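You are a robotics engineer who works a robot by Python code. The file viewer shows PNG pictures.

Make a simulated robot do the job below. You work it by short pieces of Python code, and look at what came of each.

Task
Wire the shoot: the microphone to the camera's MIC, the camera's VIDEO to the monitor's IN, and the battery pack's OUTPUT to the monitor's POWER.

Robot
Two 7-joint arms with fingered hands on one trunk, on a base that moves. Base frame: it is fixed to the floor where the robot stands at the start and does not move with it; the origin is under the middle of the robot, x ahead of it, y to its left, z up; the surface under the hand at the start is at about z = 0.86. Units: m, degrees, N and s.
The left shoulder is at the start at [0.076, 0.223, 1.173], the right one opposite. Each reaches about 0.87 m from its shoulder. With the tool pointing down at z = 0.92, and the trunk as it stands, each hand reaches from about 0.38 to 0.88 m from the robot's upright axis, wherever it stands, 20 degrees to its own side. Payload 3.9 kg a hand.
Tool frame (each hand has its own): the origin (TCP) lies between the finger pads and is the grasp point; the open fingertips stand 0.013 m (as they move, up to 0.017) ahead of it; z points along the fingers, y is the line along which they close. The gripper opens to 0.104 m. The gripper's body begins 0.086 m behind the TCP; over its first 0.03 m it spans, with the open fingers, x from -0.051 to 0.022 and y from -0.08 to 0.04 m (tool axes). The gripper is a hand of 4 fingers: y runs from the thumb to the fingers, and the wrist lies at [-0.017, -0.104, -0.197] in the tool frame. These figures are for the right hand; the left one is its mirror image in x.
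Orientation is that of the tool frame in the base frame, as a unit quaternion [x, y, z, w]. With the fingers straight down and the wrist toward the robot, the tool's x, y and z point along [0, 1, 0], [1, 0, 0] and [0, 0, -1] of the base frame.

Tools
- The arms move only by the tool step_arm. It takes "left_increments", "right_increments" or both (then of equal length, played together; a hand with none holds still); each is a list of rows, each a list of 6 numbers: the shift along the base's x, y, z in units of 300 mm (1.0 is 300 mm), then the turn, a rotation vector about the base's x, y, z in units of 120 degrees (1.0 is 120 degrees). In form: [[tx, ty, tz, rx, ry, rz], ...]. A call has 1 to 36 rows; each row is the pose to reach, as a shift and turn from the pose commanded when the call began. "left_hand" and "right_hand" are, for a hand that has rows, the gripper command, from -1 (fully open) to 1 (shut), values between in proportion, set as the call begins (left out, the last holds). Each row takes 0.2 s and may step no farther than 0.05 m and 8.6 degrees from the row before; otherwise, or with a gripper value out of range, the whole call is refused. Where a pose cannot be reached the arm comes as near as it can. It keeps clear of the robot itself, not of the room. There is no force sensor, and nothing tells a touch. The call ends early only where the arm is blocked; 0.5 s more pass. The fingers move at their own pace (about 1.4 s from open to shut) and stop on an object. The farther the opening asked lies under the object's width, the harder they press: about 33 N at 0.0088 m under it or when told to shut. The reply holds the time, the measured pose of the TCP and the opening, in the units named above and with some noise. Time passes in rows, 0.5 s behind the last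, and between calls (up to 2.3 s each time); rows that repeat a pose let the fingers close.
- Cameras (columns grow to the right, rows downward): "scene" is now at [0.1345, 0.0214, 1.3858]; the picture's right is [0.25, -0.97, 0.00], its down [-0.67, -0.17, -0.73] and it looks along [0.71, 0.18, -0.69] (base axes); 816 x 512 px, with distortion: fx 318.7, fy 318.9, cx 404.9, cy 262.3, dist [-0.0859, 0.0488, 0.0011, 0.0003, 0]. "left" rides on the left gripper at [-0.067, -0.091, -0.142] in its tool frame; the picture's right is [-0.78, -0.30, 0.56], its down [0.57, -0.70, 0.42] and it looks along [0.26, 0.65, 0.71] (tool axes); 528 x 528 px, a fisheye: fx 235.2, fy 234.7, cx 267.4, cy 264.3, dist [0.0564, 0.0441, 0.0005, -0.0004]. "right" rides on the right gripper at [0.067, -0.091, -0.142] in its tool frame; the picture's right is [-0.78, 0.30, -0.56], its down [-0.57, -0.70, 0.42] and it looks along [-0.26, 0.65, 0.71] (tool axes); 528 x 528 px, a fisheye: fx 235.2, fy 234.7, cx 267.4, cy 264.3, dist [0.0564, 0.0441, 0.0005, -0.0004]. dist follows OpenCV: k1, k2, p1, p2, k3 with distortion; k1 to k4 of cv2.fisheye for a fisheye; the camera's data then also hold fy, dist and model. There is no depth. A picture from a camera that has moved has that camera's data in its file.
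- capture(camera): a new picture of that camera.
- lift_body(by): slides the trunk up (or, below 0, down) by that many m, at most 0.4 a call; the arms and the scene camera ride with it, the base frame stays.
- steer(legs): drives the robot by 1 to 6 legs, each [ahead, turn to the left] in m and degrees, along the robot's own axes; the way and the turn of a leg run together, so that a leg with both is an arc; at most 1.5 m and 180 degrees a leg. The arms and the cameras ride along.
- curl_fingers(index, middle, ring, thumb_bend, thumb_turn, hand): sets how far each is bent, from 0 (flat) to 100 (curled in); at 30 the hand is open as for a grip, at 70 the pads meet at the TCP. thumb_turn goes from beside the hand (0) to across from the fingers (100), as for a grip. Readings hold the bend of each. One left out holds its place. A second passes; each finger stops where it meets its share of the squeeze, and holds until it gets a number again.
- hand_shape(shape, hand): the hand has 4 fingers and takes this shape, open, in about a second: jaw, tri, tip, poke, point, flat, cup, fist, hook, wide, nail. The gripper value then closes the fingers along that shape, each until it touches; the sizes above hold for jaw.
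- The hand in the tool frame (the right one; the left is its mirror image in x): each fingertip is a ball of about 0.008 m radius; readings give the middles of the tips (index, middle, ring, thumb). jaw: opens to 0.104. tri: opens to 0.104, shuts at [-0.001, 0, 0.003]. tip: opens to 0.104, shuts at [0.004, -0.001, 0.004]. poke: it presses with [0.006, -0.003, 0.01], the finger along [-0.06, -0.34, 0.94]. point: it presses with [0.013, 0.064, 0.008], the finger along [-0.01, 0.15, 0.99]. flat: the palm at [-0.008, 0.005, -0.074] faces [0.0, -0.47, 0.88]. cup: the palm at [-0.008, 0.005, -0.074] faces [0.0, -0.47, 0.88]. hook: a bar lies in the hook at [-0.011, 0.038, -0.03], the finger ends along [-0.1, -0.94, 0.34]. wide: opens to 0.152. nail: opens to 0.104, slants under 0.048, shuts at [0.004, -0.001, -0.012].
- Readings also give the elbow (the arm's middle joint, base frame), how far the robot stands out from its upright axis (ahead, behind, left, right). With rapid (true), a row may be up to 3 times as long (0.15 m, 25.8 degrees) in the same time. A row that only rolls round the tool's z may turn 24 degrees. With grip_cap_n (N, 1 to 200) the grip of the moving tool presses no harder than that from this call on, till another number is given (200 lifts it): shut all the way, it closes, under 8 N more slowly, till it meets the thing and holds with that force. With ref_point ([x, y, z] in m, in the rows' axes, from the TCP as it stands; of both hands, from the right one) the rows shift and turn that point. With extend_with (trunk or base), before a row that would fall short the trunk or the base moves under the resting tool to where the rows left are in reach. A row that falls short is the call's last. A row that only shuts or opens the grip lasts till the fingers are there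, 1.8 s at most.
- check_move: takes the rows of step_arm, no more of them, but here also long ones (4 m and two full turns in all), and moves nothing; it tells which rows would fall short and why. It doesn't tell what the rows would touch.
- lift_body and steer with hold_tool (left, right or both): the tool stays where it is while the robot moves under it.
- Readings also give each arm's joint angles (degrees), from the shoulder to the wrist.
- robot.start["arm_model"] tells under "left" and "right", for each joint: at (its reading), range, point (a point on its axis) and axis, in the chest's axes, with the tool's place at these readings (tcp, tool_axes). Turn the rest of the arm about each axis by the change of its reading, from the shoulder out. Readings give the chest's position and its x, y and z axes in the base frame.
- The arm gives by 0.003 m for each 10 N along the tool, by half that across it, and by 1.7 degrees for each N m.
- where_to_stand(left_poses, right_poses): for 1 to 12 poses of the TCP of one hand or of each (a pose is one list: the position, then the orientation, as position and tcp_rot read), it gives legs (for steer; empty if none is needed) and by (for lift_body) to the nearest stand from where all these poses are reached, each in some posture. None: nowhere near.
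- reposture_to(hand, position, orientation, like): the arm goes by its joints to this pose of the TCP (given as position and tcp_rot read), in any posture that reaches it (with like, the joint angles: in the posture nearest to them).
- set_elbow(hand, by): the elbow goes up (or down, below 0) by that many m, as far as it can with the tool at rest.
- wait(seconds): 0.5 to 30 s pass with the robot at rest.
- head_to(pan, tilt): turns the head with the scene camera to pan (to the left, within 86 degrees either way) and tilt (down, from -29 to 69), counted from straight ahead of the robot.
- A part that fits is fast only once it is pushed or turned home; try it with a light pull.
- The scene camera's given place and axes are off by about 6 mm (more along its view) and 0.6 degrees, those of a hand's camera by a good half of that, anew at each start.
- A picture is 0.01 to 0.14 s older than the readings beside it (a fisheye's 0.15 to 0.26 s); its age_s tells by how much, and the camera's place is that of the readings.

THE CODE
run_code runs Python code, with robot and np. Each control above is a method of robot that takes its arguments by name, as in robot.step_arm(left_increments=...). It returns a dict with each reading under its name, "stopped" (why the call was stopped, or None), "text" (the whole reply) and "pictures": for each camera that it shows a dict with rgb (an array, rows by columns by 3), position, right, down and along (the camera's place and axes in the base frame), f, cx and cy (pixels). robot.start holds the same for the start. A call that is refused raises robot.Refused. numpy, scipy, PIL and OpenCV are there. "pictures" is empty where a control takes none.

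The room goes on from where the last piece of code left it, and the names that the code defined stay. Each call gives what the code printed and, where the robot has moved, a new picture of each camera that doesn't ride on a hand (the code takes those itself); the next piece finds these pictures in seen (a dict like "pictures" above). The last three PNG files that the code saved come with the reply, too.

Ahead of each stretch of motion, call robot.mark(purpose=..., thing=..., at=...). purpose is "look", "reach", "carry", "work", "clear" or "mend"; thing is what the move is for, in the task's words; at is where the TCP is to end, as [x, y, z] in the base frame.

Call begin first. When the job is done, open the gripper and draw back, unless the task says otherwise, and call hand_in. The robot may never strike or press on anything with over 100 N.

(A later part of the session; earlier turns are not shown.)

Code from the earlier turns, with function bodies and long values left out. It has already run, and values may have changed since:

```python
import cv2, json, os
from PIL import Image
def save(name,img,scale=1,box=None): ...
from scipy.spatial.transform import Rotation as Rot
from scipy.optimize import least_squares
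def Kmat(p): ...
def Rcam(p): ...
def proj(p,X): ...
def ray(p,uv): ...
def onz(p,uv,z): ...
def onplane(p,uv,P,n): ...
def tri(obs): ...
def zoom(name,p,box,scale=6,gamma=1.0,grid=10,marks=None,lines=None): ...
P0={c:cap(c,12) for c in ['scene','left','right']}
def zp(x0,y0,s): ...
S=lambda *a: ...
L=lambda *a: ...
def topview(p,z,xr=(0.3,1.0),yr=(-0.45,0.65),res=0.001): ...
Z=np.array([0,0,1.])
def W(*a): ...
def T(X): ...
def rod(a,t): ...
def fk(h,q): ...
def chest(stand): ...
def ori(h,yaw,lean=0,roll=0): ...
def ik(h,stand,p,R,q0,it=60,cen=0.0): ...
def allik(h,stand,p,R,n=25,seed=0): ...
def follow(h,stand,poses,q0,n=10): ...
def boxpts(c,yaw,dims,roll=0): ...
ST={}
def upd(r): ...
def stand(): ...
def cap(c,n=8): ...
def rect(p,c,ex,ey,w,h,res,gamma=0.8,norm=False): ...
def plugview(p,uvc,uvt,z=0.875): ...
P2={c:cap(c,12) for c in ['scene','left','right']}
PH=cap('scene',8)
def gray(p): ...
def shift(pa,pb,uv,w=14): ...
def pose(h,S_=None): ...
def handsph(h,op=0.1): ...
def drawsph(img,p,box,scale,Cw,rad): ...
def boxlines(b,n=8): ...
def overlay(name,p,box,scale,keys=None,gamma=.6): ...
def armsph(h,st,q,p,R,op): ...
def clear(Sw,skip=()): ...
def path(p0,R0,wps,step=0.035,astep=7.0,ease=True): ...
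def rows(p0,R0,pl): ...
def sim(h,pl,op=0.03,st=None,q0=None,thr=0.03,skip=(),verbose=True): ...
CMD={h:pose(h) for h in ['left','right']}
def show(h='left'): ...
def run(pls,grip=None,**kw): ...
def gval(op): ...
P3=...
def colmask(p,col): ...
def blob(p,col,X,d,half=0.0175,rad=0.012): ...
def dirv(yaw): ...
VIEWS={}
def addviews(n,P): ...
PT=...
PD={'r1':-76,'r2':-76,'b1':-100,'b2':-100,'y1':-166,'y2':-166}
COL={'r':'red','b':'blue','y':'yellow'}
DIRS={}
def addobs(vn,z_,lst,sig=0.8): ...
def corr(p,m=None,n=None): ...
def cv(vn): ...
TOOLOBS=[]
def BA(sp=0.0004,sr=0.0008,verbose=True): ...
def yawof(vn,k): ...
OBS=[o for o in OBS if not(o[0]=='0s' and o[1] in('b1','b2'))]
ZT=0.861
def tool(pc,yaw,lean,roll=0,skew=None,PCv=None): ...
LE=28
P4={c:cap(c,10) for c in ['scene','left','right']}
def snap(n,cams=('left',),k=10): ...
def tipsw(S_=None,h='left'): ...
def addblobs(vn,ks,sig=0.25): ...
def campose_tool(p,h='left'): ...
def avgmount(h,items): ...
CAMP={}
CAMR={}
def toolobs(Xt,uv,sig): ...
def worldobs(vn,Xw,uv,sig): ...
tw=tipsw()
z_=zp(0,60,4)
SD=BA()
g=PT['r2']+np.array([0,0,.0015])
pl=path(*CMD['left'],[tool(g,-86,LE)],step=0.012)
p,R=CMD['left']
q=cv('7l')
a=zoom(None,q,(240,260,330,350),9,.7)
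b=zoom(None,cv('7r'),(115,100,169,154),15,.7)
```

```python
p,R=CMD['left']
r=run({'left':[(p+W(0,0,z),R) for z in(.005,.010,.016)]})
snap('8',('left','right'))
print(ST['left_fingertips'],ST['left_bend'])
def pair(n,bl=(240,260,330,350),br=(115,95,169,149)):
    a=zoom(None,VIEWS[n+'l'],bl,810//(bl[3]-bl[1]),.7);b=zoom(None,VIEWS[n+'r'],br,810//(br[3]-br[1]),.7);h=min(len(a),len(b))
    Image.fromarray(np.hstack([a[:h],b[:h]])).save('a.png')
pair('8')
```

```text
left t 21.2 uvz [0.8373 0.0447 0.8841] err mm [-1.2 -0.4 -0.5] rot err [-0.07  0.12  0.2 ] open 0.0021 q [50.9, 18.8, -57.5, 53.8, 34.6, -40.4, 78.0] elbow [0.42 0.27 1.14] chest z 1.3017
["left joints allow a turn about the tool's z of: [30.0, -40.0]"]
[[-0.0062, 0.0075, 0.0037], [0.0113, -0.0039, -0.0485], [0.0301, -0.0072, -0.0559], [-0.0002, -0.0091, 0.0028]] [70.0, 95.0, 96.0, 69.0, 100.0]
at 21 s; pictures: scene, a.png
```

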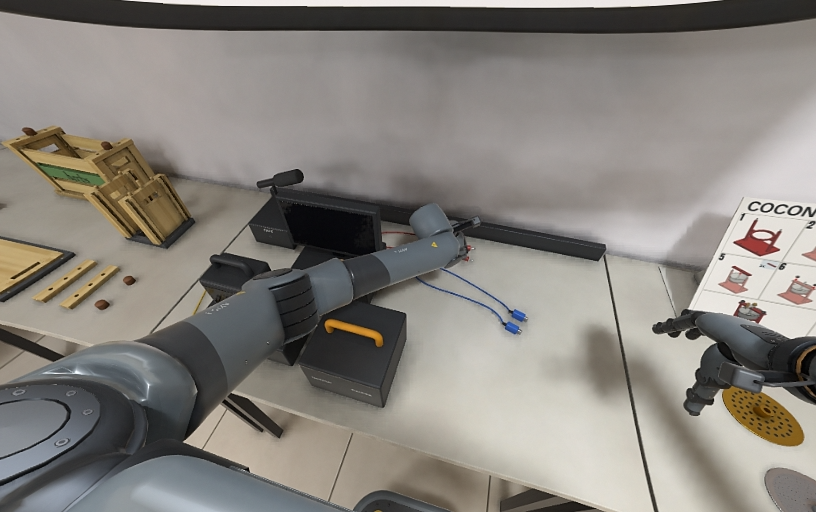

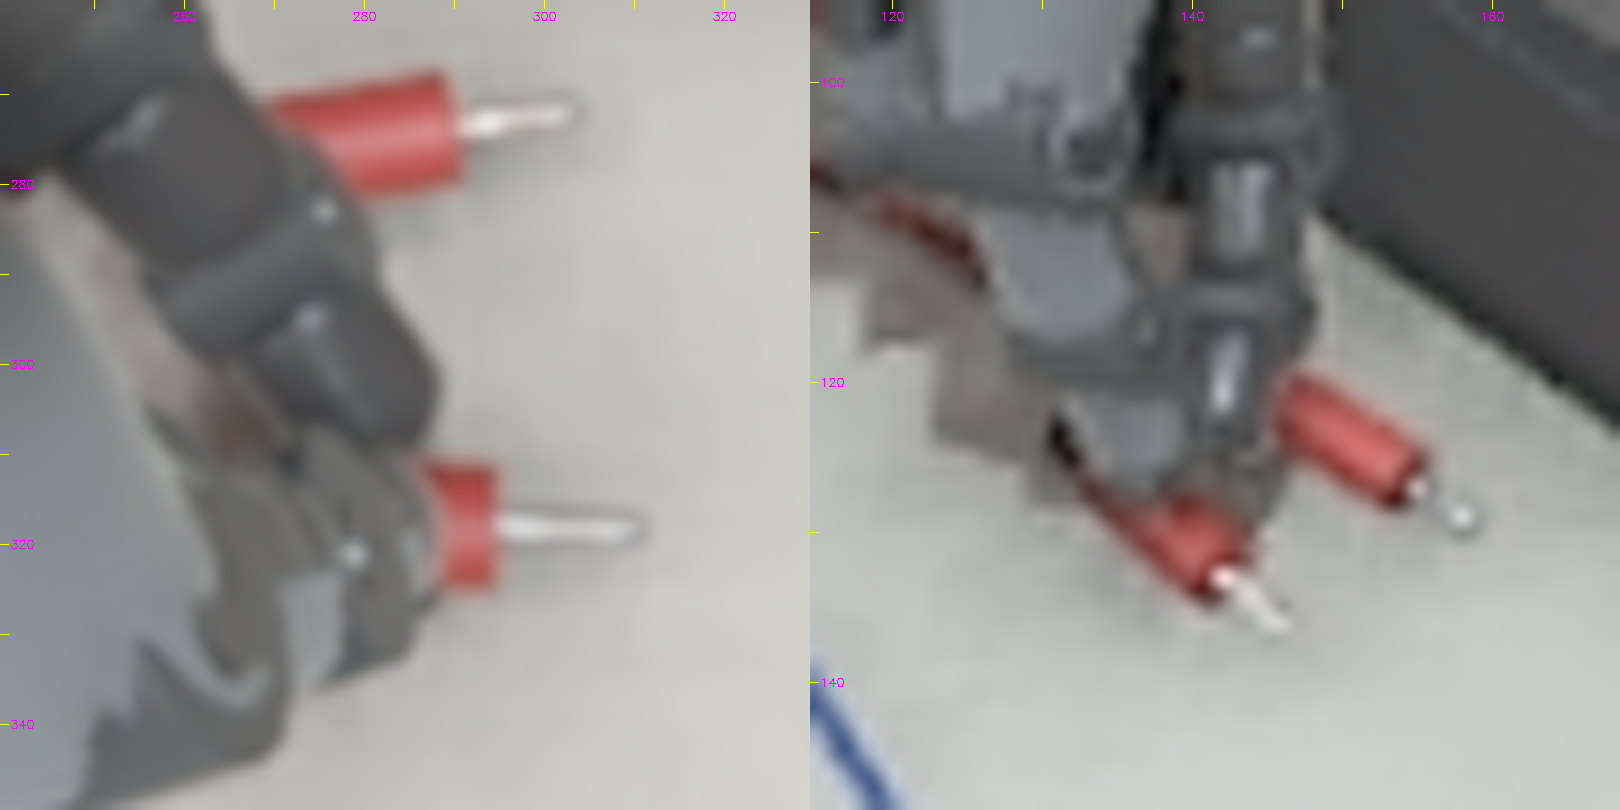

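```python
a=zoom(None,VIEWS['8r'],(205,355,275,425),10,.6)
b=zoom(None,VIEWS['8r'],(255,225,325,295),10,.6)
c=zoom(None,PH,(170,400,220,450),14,.5,5)
d=zoom(None,PH,(240,350,290,400),14,.5,5)
Image.fromarray(np.vstack([np.hstack([a,b]),np.hstack([c,d])])).save('a.png')
a=zoom(None,PH,(610,462,660,512),14,.5,5)
b=zoom(None,P3['scene'],(675,375,725,425),14,.5,5)
c=zoom(None,P3['scene'],(645,300,695,350),14,.5,5)
d=zoom(None,P2['scene'],(175,150,225,200),14,.5,5)
Image.fromarray(np.vstack([np.hstack([a,b]),np.hstack([c,d])])).save('b.png')
```

```text
at 21 s; pictures: a.png, b.png
```

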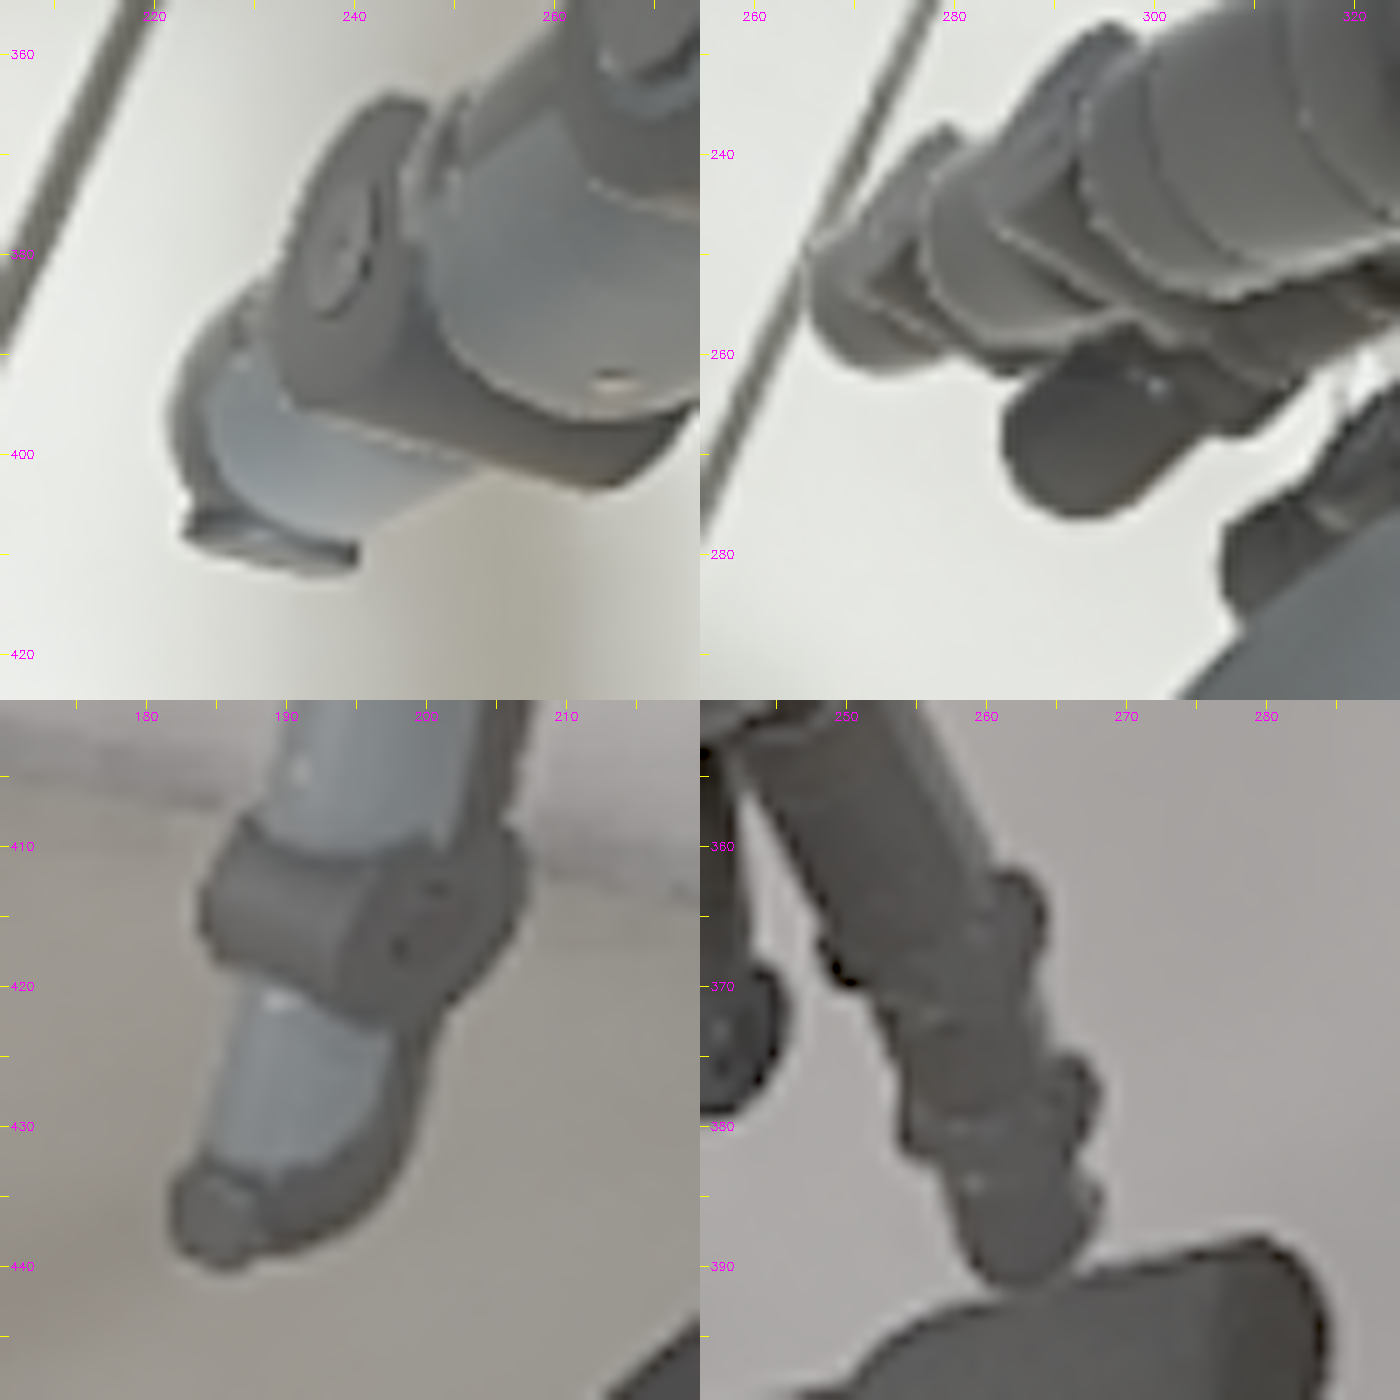

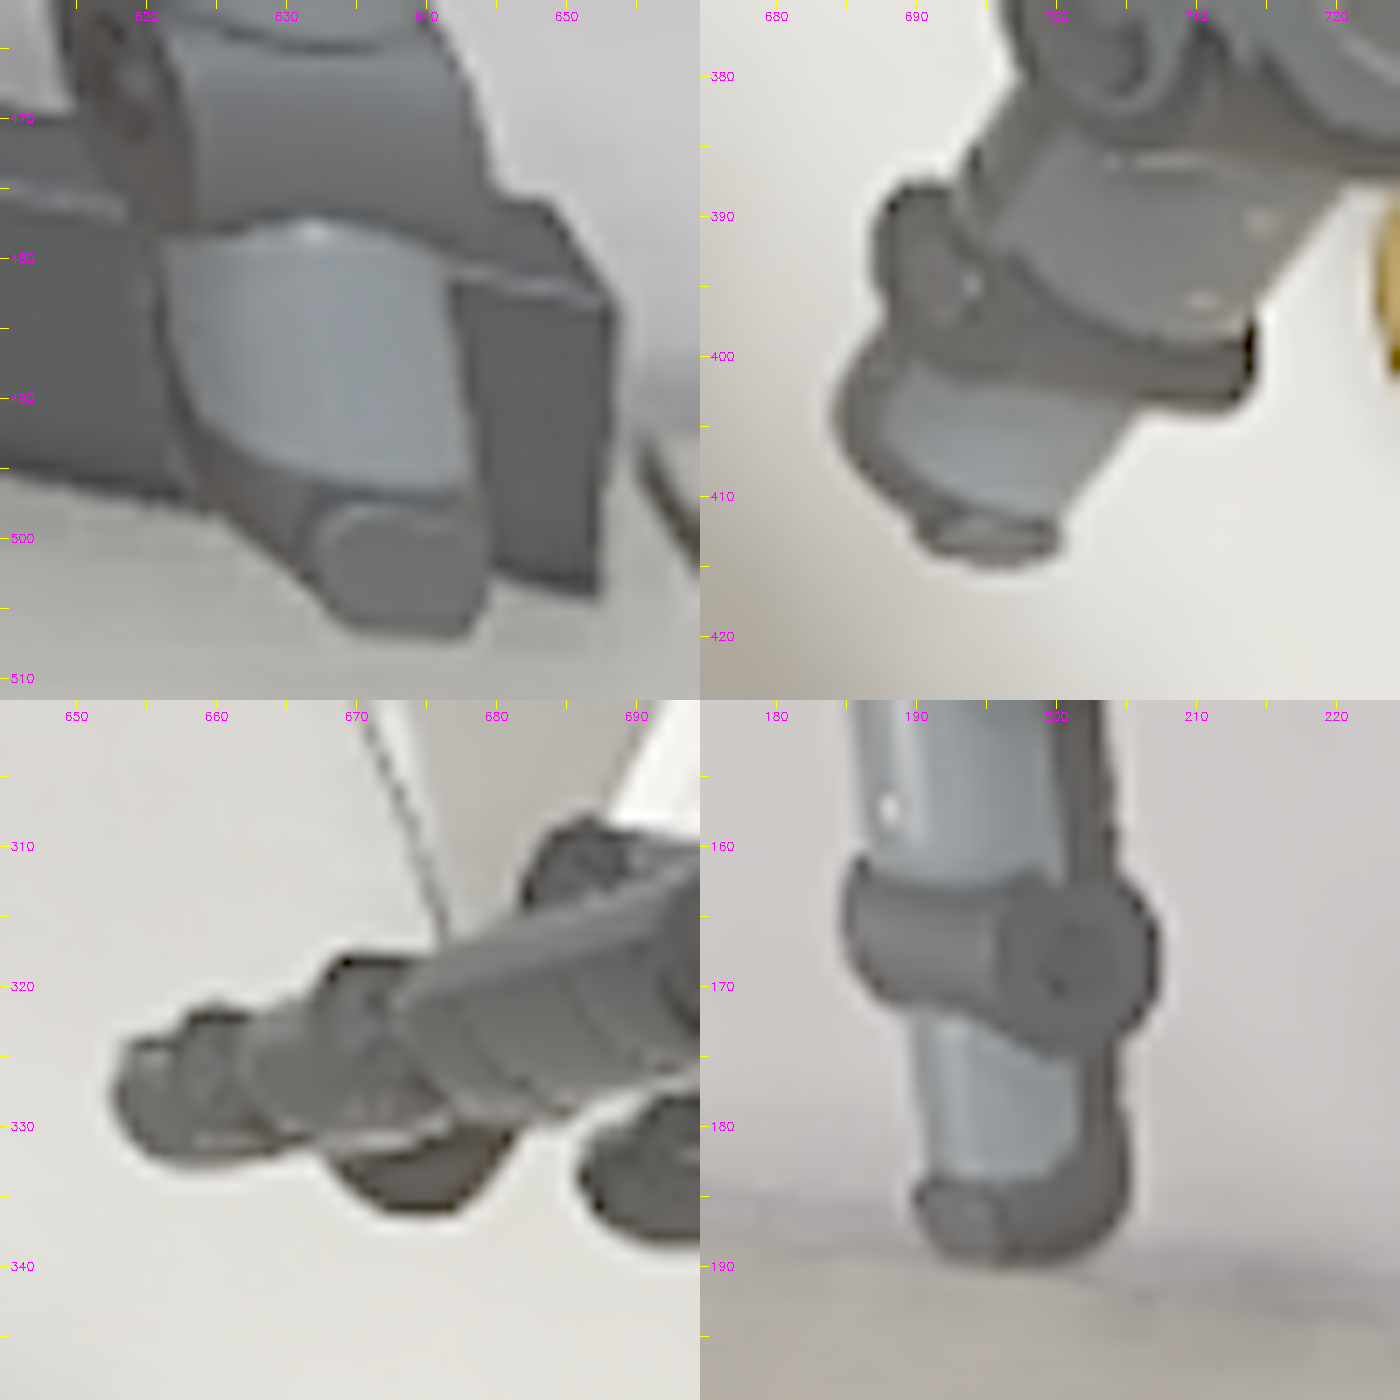

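```python
robot.mark(purpose='mend',thing='microphone cable plug',at=(CMD['left'][0]+W(0,0,-.028)).tolist())
pl=path(*CMD['left'],[tool(PT['r2']+W(0,0,.04),-92,22)],step=0.012)
r=run({'left':pl})
r=upd(robot.hand_shape(shape='nail',hand='left'));print(ST['left_fingertips'],ST['left_bend'])
r=run({'left':[CMD['left']]},{'left':gval(0.022)})
print(ST['left_fingertips'],ST['left_bend'])
snap('9',('left','right'),14)
pair('9',(230,250,330,350),(115,90,169,144))
```

```text
left t 22.7 uvz [0.8388 0.0458 0.9068] err mm [-0.3  0.9 -2.1] rot err [ 0.13  0.28 -0.23] open 0.0 q [55.0, 21.0, -60.6, 56.2, 39.7, -44.8, 70.8] elbow [0.43 0.27 1.16] chest z 1.3022
["left joints allow a turn about the tool's z of: [30.0, -40.0]"]
[[-0.0124, 0.0556, 0.004], [0.0108, -0.003, -0.0457], [0.0297, -0.0079, -0.0546], [-0.0001, -0.0551, 0.0031]] [33.0, 93.0, 96.0, 34.0, 98.0]
left t 25.7 uvz [0.8388 0.0457 0.9069] err mm [-0.2  0.8 -2. ] rot err [ 0.13  0.28 -0.23] open 0.0224 q [55.0, 21.0, -60.6, 56.2, 39.7, -44.7, 70.7] elbow [0.43 0.27 1.16] chest z 1.3022
["left joints allow a turn about the tool's z of: [30.0, -40.0]"]
[[-0.0086, 0.0158, -0.0118], [0.0108, -0.003, -0.0457], [0.03, -0.0071, -0.0544], [-0.0013, -0.0187, -0.0141]] [73.0, 93.0, 95.0, 50.0, 100.0]
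at 26 s; pictures: scene, a.png
```

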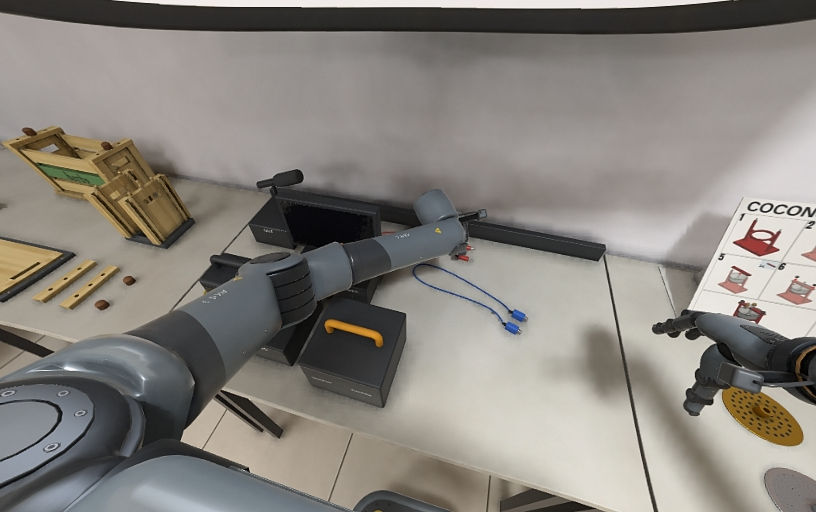

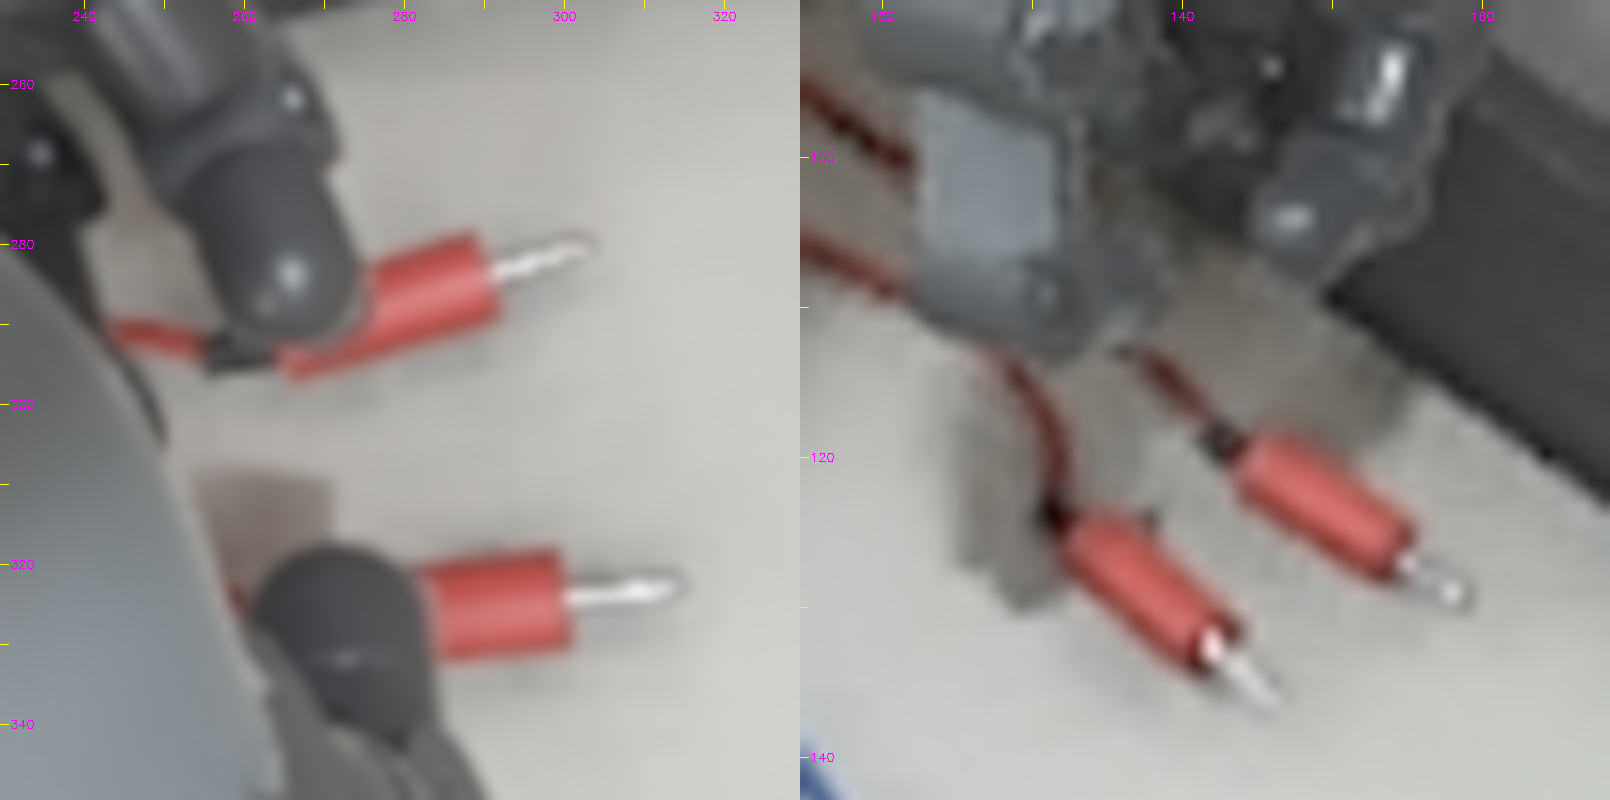

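```python
import contourpy
```

```text
Traceback (most recent call last):
  File "code27", line 2, in <module>
    import contourpy
ModuleNotFoundError: No module named 'contourpy'
at 26 s; pictures: none, as the robot has not moved
```

```python
from scipy.ndimage import map_coordinates, gaussian_filter
def chroma(p,col):
    im=p['rgbf'];R_,G_,B_=im[...,0],im[...,1],im[...,2]
    return {'red':R_-(G_+B_)/2,'blue':B_-R_,'yellow':(R_+G_)/2-B_}[col]
def outline(p,col,uv,n=28,lev=0.5,bright=True,s=6):
    m=chroma(p,col);u0,v0=max(0,int(uv[0])-n),max(0,int(uv[1])-n);sub=cv2.resize(m[v0:v0+2*n,u0:u0+2*n].astype(np.float32),None,fx=s,fy=s,interpolation=cv2.INTER_CUBIC)
    bg=np.median(sub);pk=np.percentile(sub[sub>bg+.4*(sub.max()-bg)],60)
    cs,_=cv2.findContours((sub>bg+lev*(pk-bg)).astype(np.uint8),cv2.RETR_EXTERNAL,cv2.CHAIN_APPROX_NONE)
    P=np.vstack([c[::3,0] for c in cs if len(c)>30]).astype(float)
    gy,gx=np.gradient(gaussian_filter(sub,2));nr=-np.c_[gx[P[:,1].astype(int),P[:,0].astype(int)],gy[P[:,1].astype(int),P[:,0].astype(int)]];nr/=np.linalg.norm(nr,axis=1)[:,None]+1e-9
    P=(P+.5+.5*nr)/s-.5+[u0,v0]
    out=P+nr*2.5;lum=map_coordinates(gray(p),[out[:,1],out[:,0]],order=1)
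    return P,nr,lum
def cylsd(cam,rays,c,d,r=0.006,hl=0.014):
    t0=(c-cam)@rays.T;ts=t0[:,None]+np.linspace(-.02,.02,161);X=cam+rays[:,None,:]*ts[...,None]-c
    a=X@d;rad=np.linalg.norm(X-a[...,None]*d,axis=2);q1=rad-r;q2=np.abs(a)-hl
    return (np.minimum(np.maximum(q1,q2),0)+np.hypot(np.maximum(q1,0),np.maximum(q2,0))).min(1)
def cyllines(c,d,r=.006,hl=.014,pin=.013,pr=.00175):
    a=np.cross(d,Z+[.01,0,0]);a/=np.linalg.norm(a);b=np.cross(d,a);t=np.linspace(0,2*np.pi,24);cir=np.cos(t)[:,None]*a+np.sin(t)[:,None]*b
    return [c+hl*d+r*cir,c-hl*d+r*cir,np.array([c-hl*d,c+(hl+pin)*d]),c+(hl+pin)*d+pr*cir]
def fit_table(q,col,c0,yaw0,z=None,lummin=95,free_r=False,name=None):
    P,nr,lum=outline(q,col,proj(q,c0)[0]);rays=ray(q,P);k=(lum>lummin)&(np.abs(cylsd(q['position'],rays,c0,dirv(yaw0)))<0.006);P=P[k];rays=rays[k]
    z=c0[2] if z is None else z
    def un(x): return np.r_[x[0],x[1],z+x[5]],dirv(x[2]),0.006+x[3],0.014+x[4]
    def f(x):
        c,d,r_,hl=un(x);return np.r_[cylsd(q['position'],rays,c,d,r_,hl)/2e-4,x[3]/(3e-4 if free_r else 1e-4),x[4]/1e-4,x[5]/1e-5]
    x=np.r_[c0[:2],yaw0,0,0,0]
    for fs in(8,1): x=least_squares(f,x,loss='cauchy',f_scale=fs,x_scale=[1e-3,1e-3,1,1e-3,1e-3,1e-3],diff_step=None).x
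    c,d,r_,hl=un(x);e=cylsd(q['position'],rays,c,d,r_,hl)
    print('c',np.round(T(c),4),'yaw %.1f r %.2f hl %.2f n %d med %.2f'%(x[2],r_*1e3,hl*1e3,len(P),np.median(np.abs(e))*1e3))
    if name:
        u,v=proj(q,c)[0].astype(int);img=zoom(None,q,(u-35,v-25,u+45,v+25),10,.7,lines=[proj(q,l) for l in cyllines(c,d)])
        for a in P: cv2.circle(img,(int((a[0]-u+35.5)*10),int((a[1]-v+25.5)*10)),1,(0,255,0),-1)
        Image.fromarray(img).save(name)
    return c,x[2]
for vn in ['5l','6l']: fit_table(cv(vn),'red',PT['r2'],-86)
for vn in ['8l','9l']: c,yw=fit_table(cv(vn),'red',PT['r2']+W(-.002,0,0),-96,name='a.png')
for vn in ['4l','5l','6l','7l','8l','9l']: fit_table(cv(vn),'red',PT['r1'],-86)
for vn in ['5l','6l','7l','8l','9l']:
    S_=VIEWS[vn]['ST'];t,R=pose('left',S_);t2,R2=campose_tool(VIEWS[vn]);c_,Rc=chest((S_['chest position'][0],S_['chest position'][1],-14.2,S_['chest position'][2]));t3=Rc@fk('left',S_['left_joint angles'])[0]+c_
    print(vn,np.round(T(t2-t)*1e3,1),np.round(T(Rot.from_matrix(R2@R.T).as_rotvec(degrees=True)),2),np.round(T(t3-t)*1e3,1))
```

```text
c [0.838  0.0367 0.867 ] yaw -84.9 r 5.91 hl 11.97 n 77 med 0.09
c [0.8395 0.0381 0.867 ] yaw -85.6 r 5.80 hl 13.49 n 104 med 0.06
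c [0.8371 0.0414 0.867 ] yaw -95.3 r 5.86 hl 14.00 n 60 med 0.13
c [0.837  0.0406 0.867 ] yaw -96.6 r 5.67 hl 14.00 n 84 med 0.06
c [0.877  0.0424 0.8668] yaw -85.6 r 5.84 hl 13.93 n 82 med 0.08
c [0.8765 0.0416 0.8668] yaw -84.9 r 5.90 hl 14.00 n 50 med 0.08
c [0.8782 0.0415 0.8668] yaw -85.2 r 5.88 hl 14.00 n 76 med 0.07
c [0.8777 0.0413 0.8668] yaw -85.0 r 5.90 hl 14.00 n 86 med 0.05
c [0.8778 0.0419 0.8668] yaw -84.8 r 5.84 hl 14.00 n 79 med 0.06
c [0.8777 0.0404 0.8668] yaw -86.0 r 5.79 hl 13.59 n 99 med 0.06
5l [-1.6 -1.  -0.8] [ 0.06  0.03 -0.01] [-0.7 -1.7 -0.7]
6l [ 1.2 -0.3 -0.2] [ 0.11  0.01 -0.21] [-0.5 -0.   0.1]
7l [ 0.6  0.1 -1. ] [-0.15  0.07 -0.22] [-1.3 -1.8 -1.5]
8l [ 0.9  0.2 -0.9] [ 0.1   0.1  -0.15] [-0.1 -1.5  1. ]
9l [-0.1 -1.2  0.1] [-0.12  0.12  0.01] [-1.3 -2.2  1.5]
at 26 s; pictures: a.png
```

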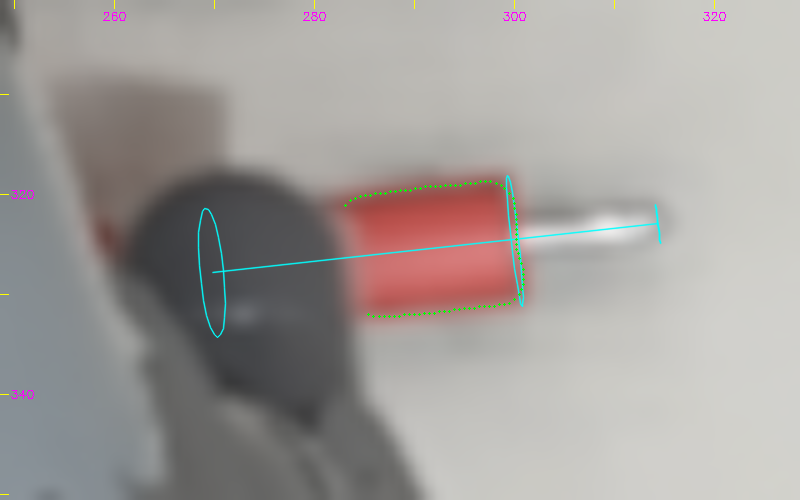

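```python
SKEW=12.0;PC=np.array([-0.005,-0.0015,-0.013]);LE=20
def handsph(h,op=0.02,shape='nail'):
    if h=='right': shape='jaw'
    k=np.clip(op/0.1,0,1);yt=op/2+0.008
    if shape=='nail': S_=[(0.0086,yt-.002,-.012,.009),(0.010,yt+.014,-0.019,.011),(0.012,yt+.022,-0.038,.012),(0.012,0.03,-0.055,.011),(0.012,0.02,-0.068,.014),
    (0.001,-yt,-.014,.009),(0.001,-yt-.022,-0.019,.011),(0,-yt-.025,-0.047,.015),(0,-0.038,-0.07,.017),(0,-0.035,-0.09,.018)]
    else: S_=[(0.007+0.005*k,yt,0.003,.009),(0.008+0.005*k,0.02+0.035*k,-0.014,.011),(0.009+0.004*k,0.033+0.012*k,-0.034,.012),(0.012,0.03,-0.052,.011),(0.012,0.02,-0.068,.014),
    (0.001,-yt,0.002,.01),(0.001,-0.02-0.035*k,-0.018,.011),(0,-0.029-0.02*k,-0.045,.015),(0,-0.033-0.008*k,-0.07,.017),(0,-0.035,-0.09,.018)]
    if h=='right': S_+=[(-.011,yt,.004,.009),(-.011,0.033+0.012*k,-.034,.012),(-.035,yt,0,.009),(-.037,0.033+0.012*k,-.036,.012),(-.011,.03,-.05,.012),(-.037,.03,-.05,.012),(-.011,.02,-.068,.014),(-.037,.015,-.07,.014),(-.011,yt+.003,-.015,.011),(-.036,yt+.003,-.018,.011)]
    else: S_+=[(-0.011,0.03,-0.029,.011),(-0.011,0.008,-0.028,.011),(-0.011,-0.003,-0.045,.009),(-0.011,0.028,-0.048,.011),(-0.012,0.02,-0.068,.014),
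    (-0.036,0.026,-0.034,.012),(-0.033,0.004,-0.036,.011),(-0.030,-0.007,-0.054,.009),(-0.037,0.024,-0.05,.011),(-0.037,0.015,-0.07,.014)]
    S_+=[(0.002,-0.005,-0.087,.021),(-0.03,-0.005,-0.087,.021),(0.0,-0.03,-0.105,.023),(-0.028,-0.03,-0.105,.023),(-0.015,-0.055,-0.125,.034),(-0.017,-0.072,-0.153,.044),(-0.017,-0.104,-0.197,.055),
    (0.070,-0.097,-0.149,.022),(0.04,-0.085,-0.148,.012)]
    S_=np.array(S_)
    if h=='left': S_[:,0]*=-1
    return S_
PT['r2b']=W(.837,.041,.867)
g=PT['r2b']-0.003*dirv(-96)+W(-.0007,0,0);g[2]=ZT+.0100
pl=path(*CMD['left'],[tool(g+W(0,0,.014),-96,LE),tool(g,-96,LE)],step=0.011,astep=4)
sim('left',pl,0.022)
robot.mark(purpose='reach',thing='microphone cable plug',at=pl[-1][0].tolist())
r=run({'left':pl});snap('10',('left','right'))
print(ST['left_fingertips'],np.round(T(tipsw()),4))
pair('10',(230,260,320,350),(115,100,169,154))
```

```text
left rows 7 ikerr 0.0001 q [ 56.  15. -64.  42.  45. -35.  60.] elbow [0.43 0.24 1.16] {'table': (-0.0, 6, 0), 'rail': (0.029, 2, 2)}
left t 27.6 uvz [0.8368 0.045  0.857 ] err mm [-0.3  0.6 -0. ] rot err [-0.2   0.11  0.04] open 0.0218 q [55.1, 15.2, -63.3, 43.8, 43.9, -35.6, 60.3] elbow [0.43 0.24 1.16] chest z 1.3022
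["left joints allow a turn about the tool's z of: [20.0, -30.0]"]
[[-0.0092, 0.0181, -0.0122], [0.0108, -0.003, -0.0457], [0.03, -0.0071, -0.0544], [-0.0009, -0.0187, -0.0135]] [[0.8563 0.0423 0.8702]
 [0.8343 0.0705 0.8965]
 [0.8284 0.0911 0.8984]
 [0.8189 0.0471 0.8713]]
at 28 s; pictures: scene, a.png
```

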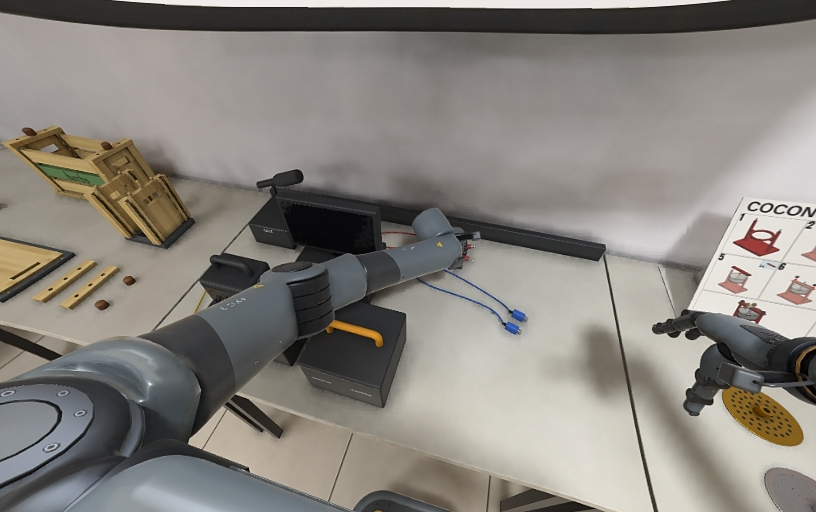

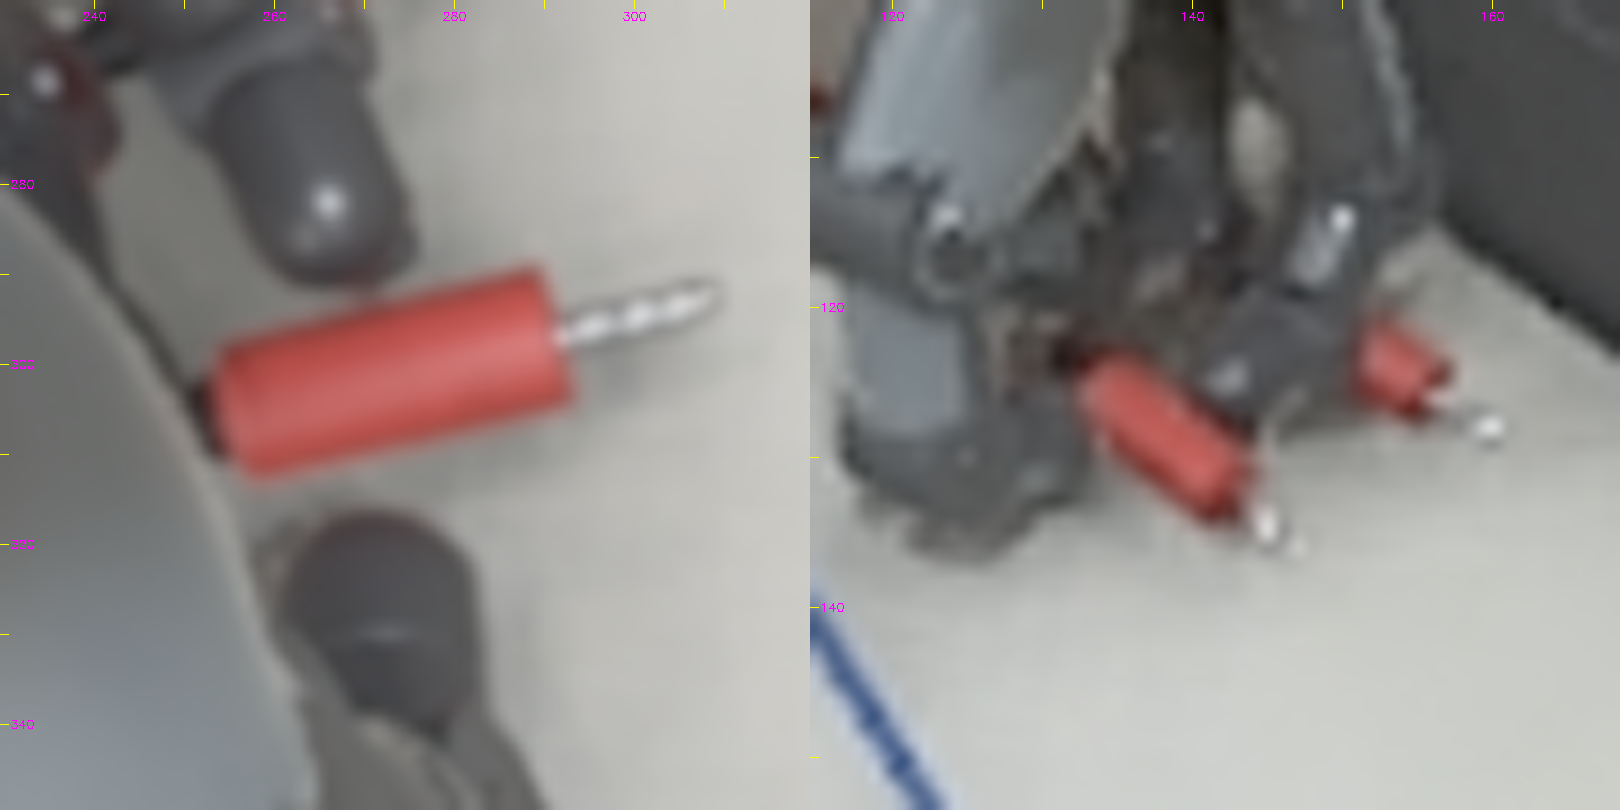

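```python
p,R=CMD['left']
r=run({'left':[(p+W(0,0,-.0015),R)]});snap('11',('left','right'))
print(ST['left_fingertips'])
for uv in [(290,297),(265,285),(272,323)]: print(uv,np.round(shift(VIEWS['10l'],VIEWS['11l'],uv,9),2))
for uv in [(130,105),(148,110),(139,128)]: print('r',uv,np.round(shift(VIEWS['10r'],VIEWS['11r'],uv,7),2))
print('per -1mm z: left',proj(cv('10l'),PT['r2b']+Z*.001)-proj(cv('10l'),PT['r2b']),'right',proj(cv('10r'),PT['r2b']-Z*.001)-proj(cv('10r'),PT['r2b']))
```

```text
left t 28.1 uvz [0.8357 0.0443 0.8558] err mm [-1.4 -0.1  0.3] rot err [-0.2   0.11  0.04] open 0.0218 q [55.1, 15.0, -63.4, 43.4, 44.0, -35.4, 60.2] elbow [0.43 0.25 1.15] chest z 1.3022
["left joints allow a turn about the tool's z of: [20.0, -30.0]"]
[[-0.0092, 0.0181, -0.0122], [0.0108, -0.003, -0.0457], [0.03, -0.0071, -0.0544], [-0.0009, -0.0187, -0.0135]]
(290, 297) [-0.62 -1.18]
(265, 285) [-0.03  0.  ]
(272, 323) [0.06 0.02]
r (130, 105) [-0.22  0.23]
r (148, 110) [-0.11  0.46]
r (139, 128) [0.14 0.1 ]
per -1mm z: left [[-0.31654306 -0.54915814]] right [[-0.08842673  0.3669903 ]]
at 28 s; pictures: scene
```

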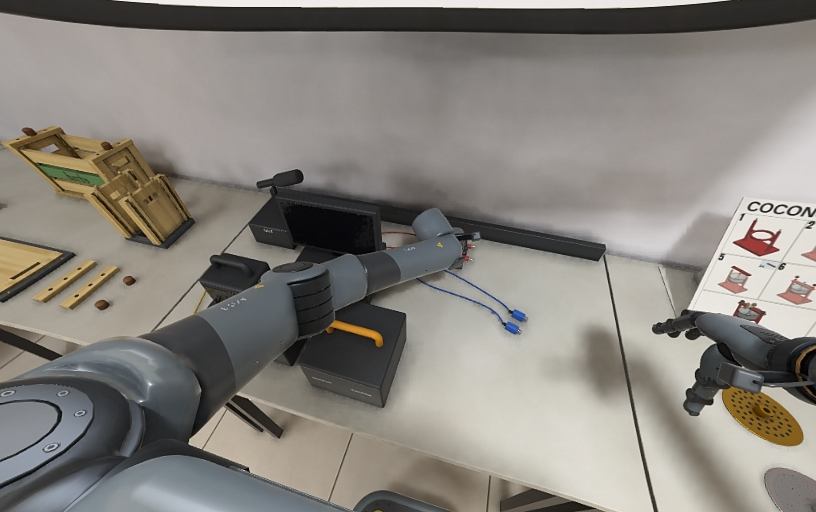

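```python
p,R=CMD['left']
r=run({'left':[(p+W(0,0,-.0025),R)]});snap('12',('left','right'))
print(ST['left_fingertips'])
for uv in [(290,297),(265,285),(272,323)]: print(uv,np.round(shift(VIEWS['11l'],VIEWS['12l'],uv,9),2))
for uv in [(130,105),(148,110),(139,128)]: print('r',uv,np.round(shift(VIEWS['11r'],VIEWS['12r'],uv,7),2))
pair('12',(230,260,320,350),(115,100,169,154))
```

```text
left t 28.9 uvz [0.8371 0.0446 0.8546] err mm [0.  0.2 1.6] rot err [-0.07 -0.15 -0.15] open 0.0225 q [55.2, 14.5, -63.4, 42.5, 44.3, -34.9, 59.7] elbow [0.43 0.24 1.15] chest z 1.3026
["left joints allow a turn about the tool's z of: [10.0, -30.0]"]
[[-0.009, 0.0167, -0.0114], [0.0108, -0.003, -0.0457], [0.03, -0.0071, -0.0544], [-0.0014, -0.0187, -0.0143]]
(290, 297) [-0.31 -0.57]
(265, 285) [-0.25  0.01]
(272, 323) [ 0.02 -0.11]
r (130, 105) [0.23 0.74]
r (148, 110) [0.16 0.25]
r (139, 128) [0.27 0.23]
at 29 s; pictures: scene, a.png
```

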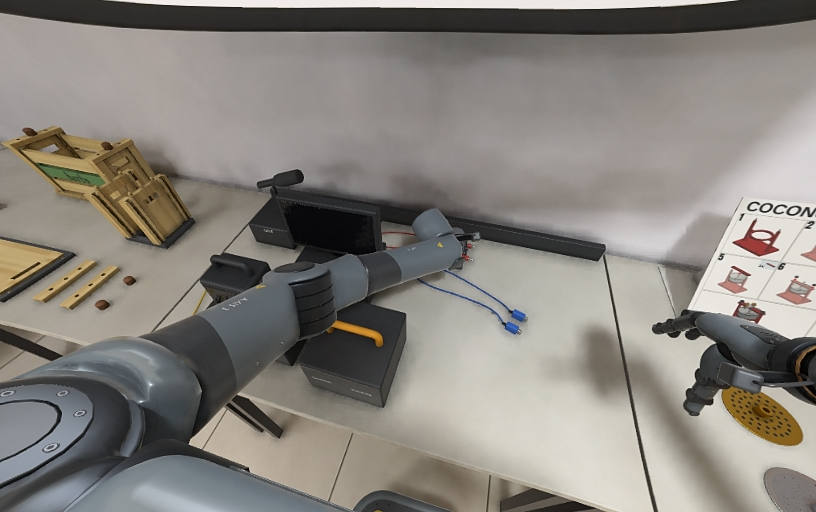

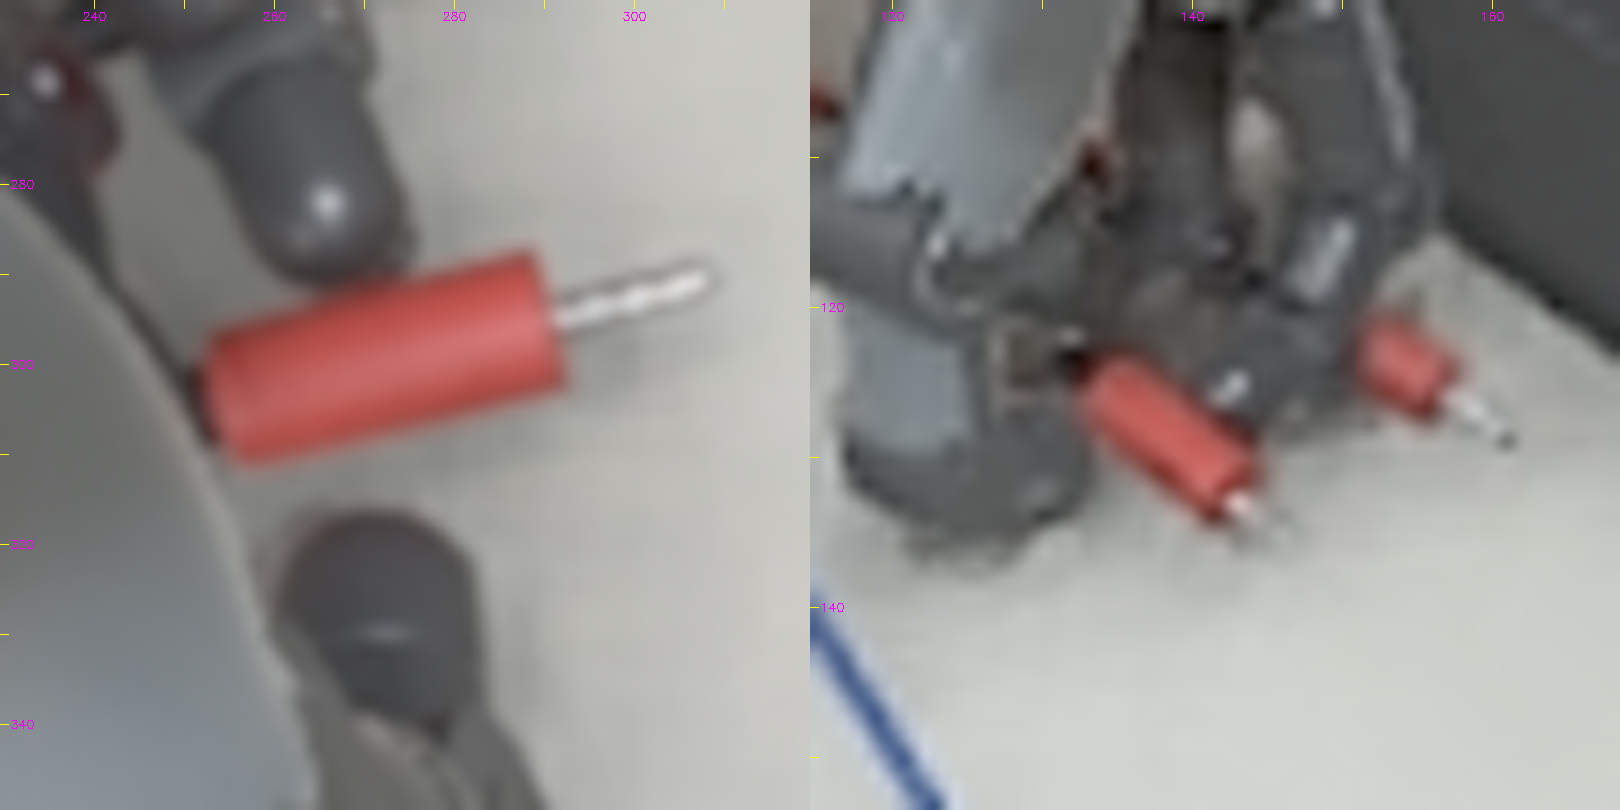

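```python
r=run({'left':[CMD['left']]*2},{'left':1},grip_cap_n=5)
snap('13',('left','right'));print(ST['left_fingertips'])
a=zoom(None,VIEWS['13l'],(230,260,320,350),9,.7)
p,R=CMD['left']
robot.mark(purpose='carry',thing='microphone cable plug',at=W(.41,.53,.895).tolist())
r=run({'left':[(p+W(0,0,z),R) for z in(.008,.016,.024)]})
snap('14',('left','right'));print(ST['left_fingertips'])
Image.fromarray(np.hstack([a,zoom(None,VIEWS['13r'],(115,95,169,149),15,.7)])).save('b.png')
pair('14',(230,260,320,350),(115,95,169,149))
```

```text
left t 29.8 uvz [0.836  0.0449 0.8554] err mm [-1.1  0.5  2.4] rot err [-0.07 -0.12  0.  ] open 0.0082 q [55.3, 14.5, -63.4, 42.5, 44.3, -35.0, 59.7] elbow [0.43 0.24 1.15] chest z 1.3025
["left joints allow a turn about the tool's z of: [10.0, -30.0]"]
[[-0.0085, 0.0085, -0.0109], [0.0108, -0.003, -0.0457], [0.03, -0.0071, -0.0544], [-0.0011, -0.0155, -0.0128]]
left t 31.2 uvz [0.8365 0.0453 0.8769] err mm [-0.6  0.9 -0.1] rot err [-0.13  0.19 -0.05] open 0.0059 q [54.9, 17.8, -62.0, 49.2, 42.7, -38.9, 61.6] elbow [0.43 0.26 1.16] chest z 1.3036
["left joints allow a turn about the tool's z of: [20.0, -40.0]"]
[[-0.0075, 0.0084, -0.0115], [0.0114, -0.0037, -0.0508], [0.03, -0.0064, -0.0594], [-0.0002, -0.0146, -0.0146]]
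at 31 s; pictures: scene, b.png, a.png
```

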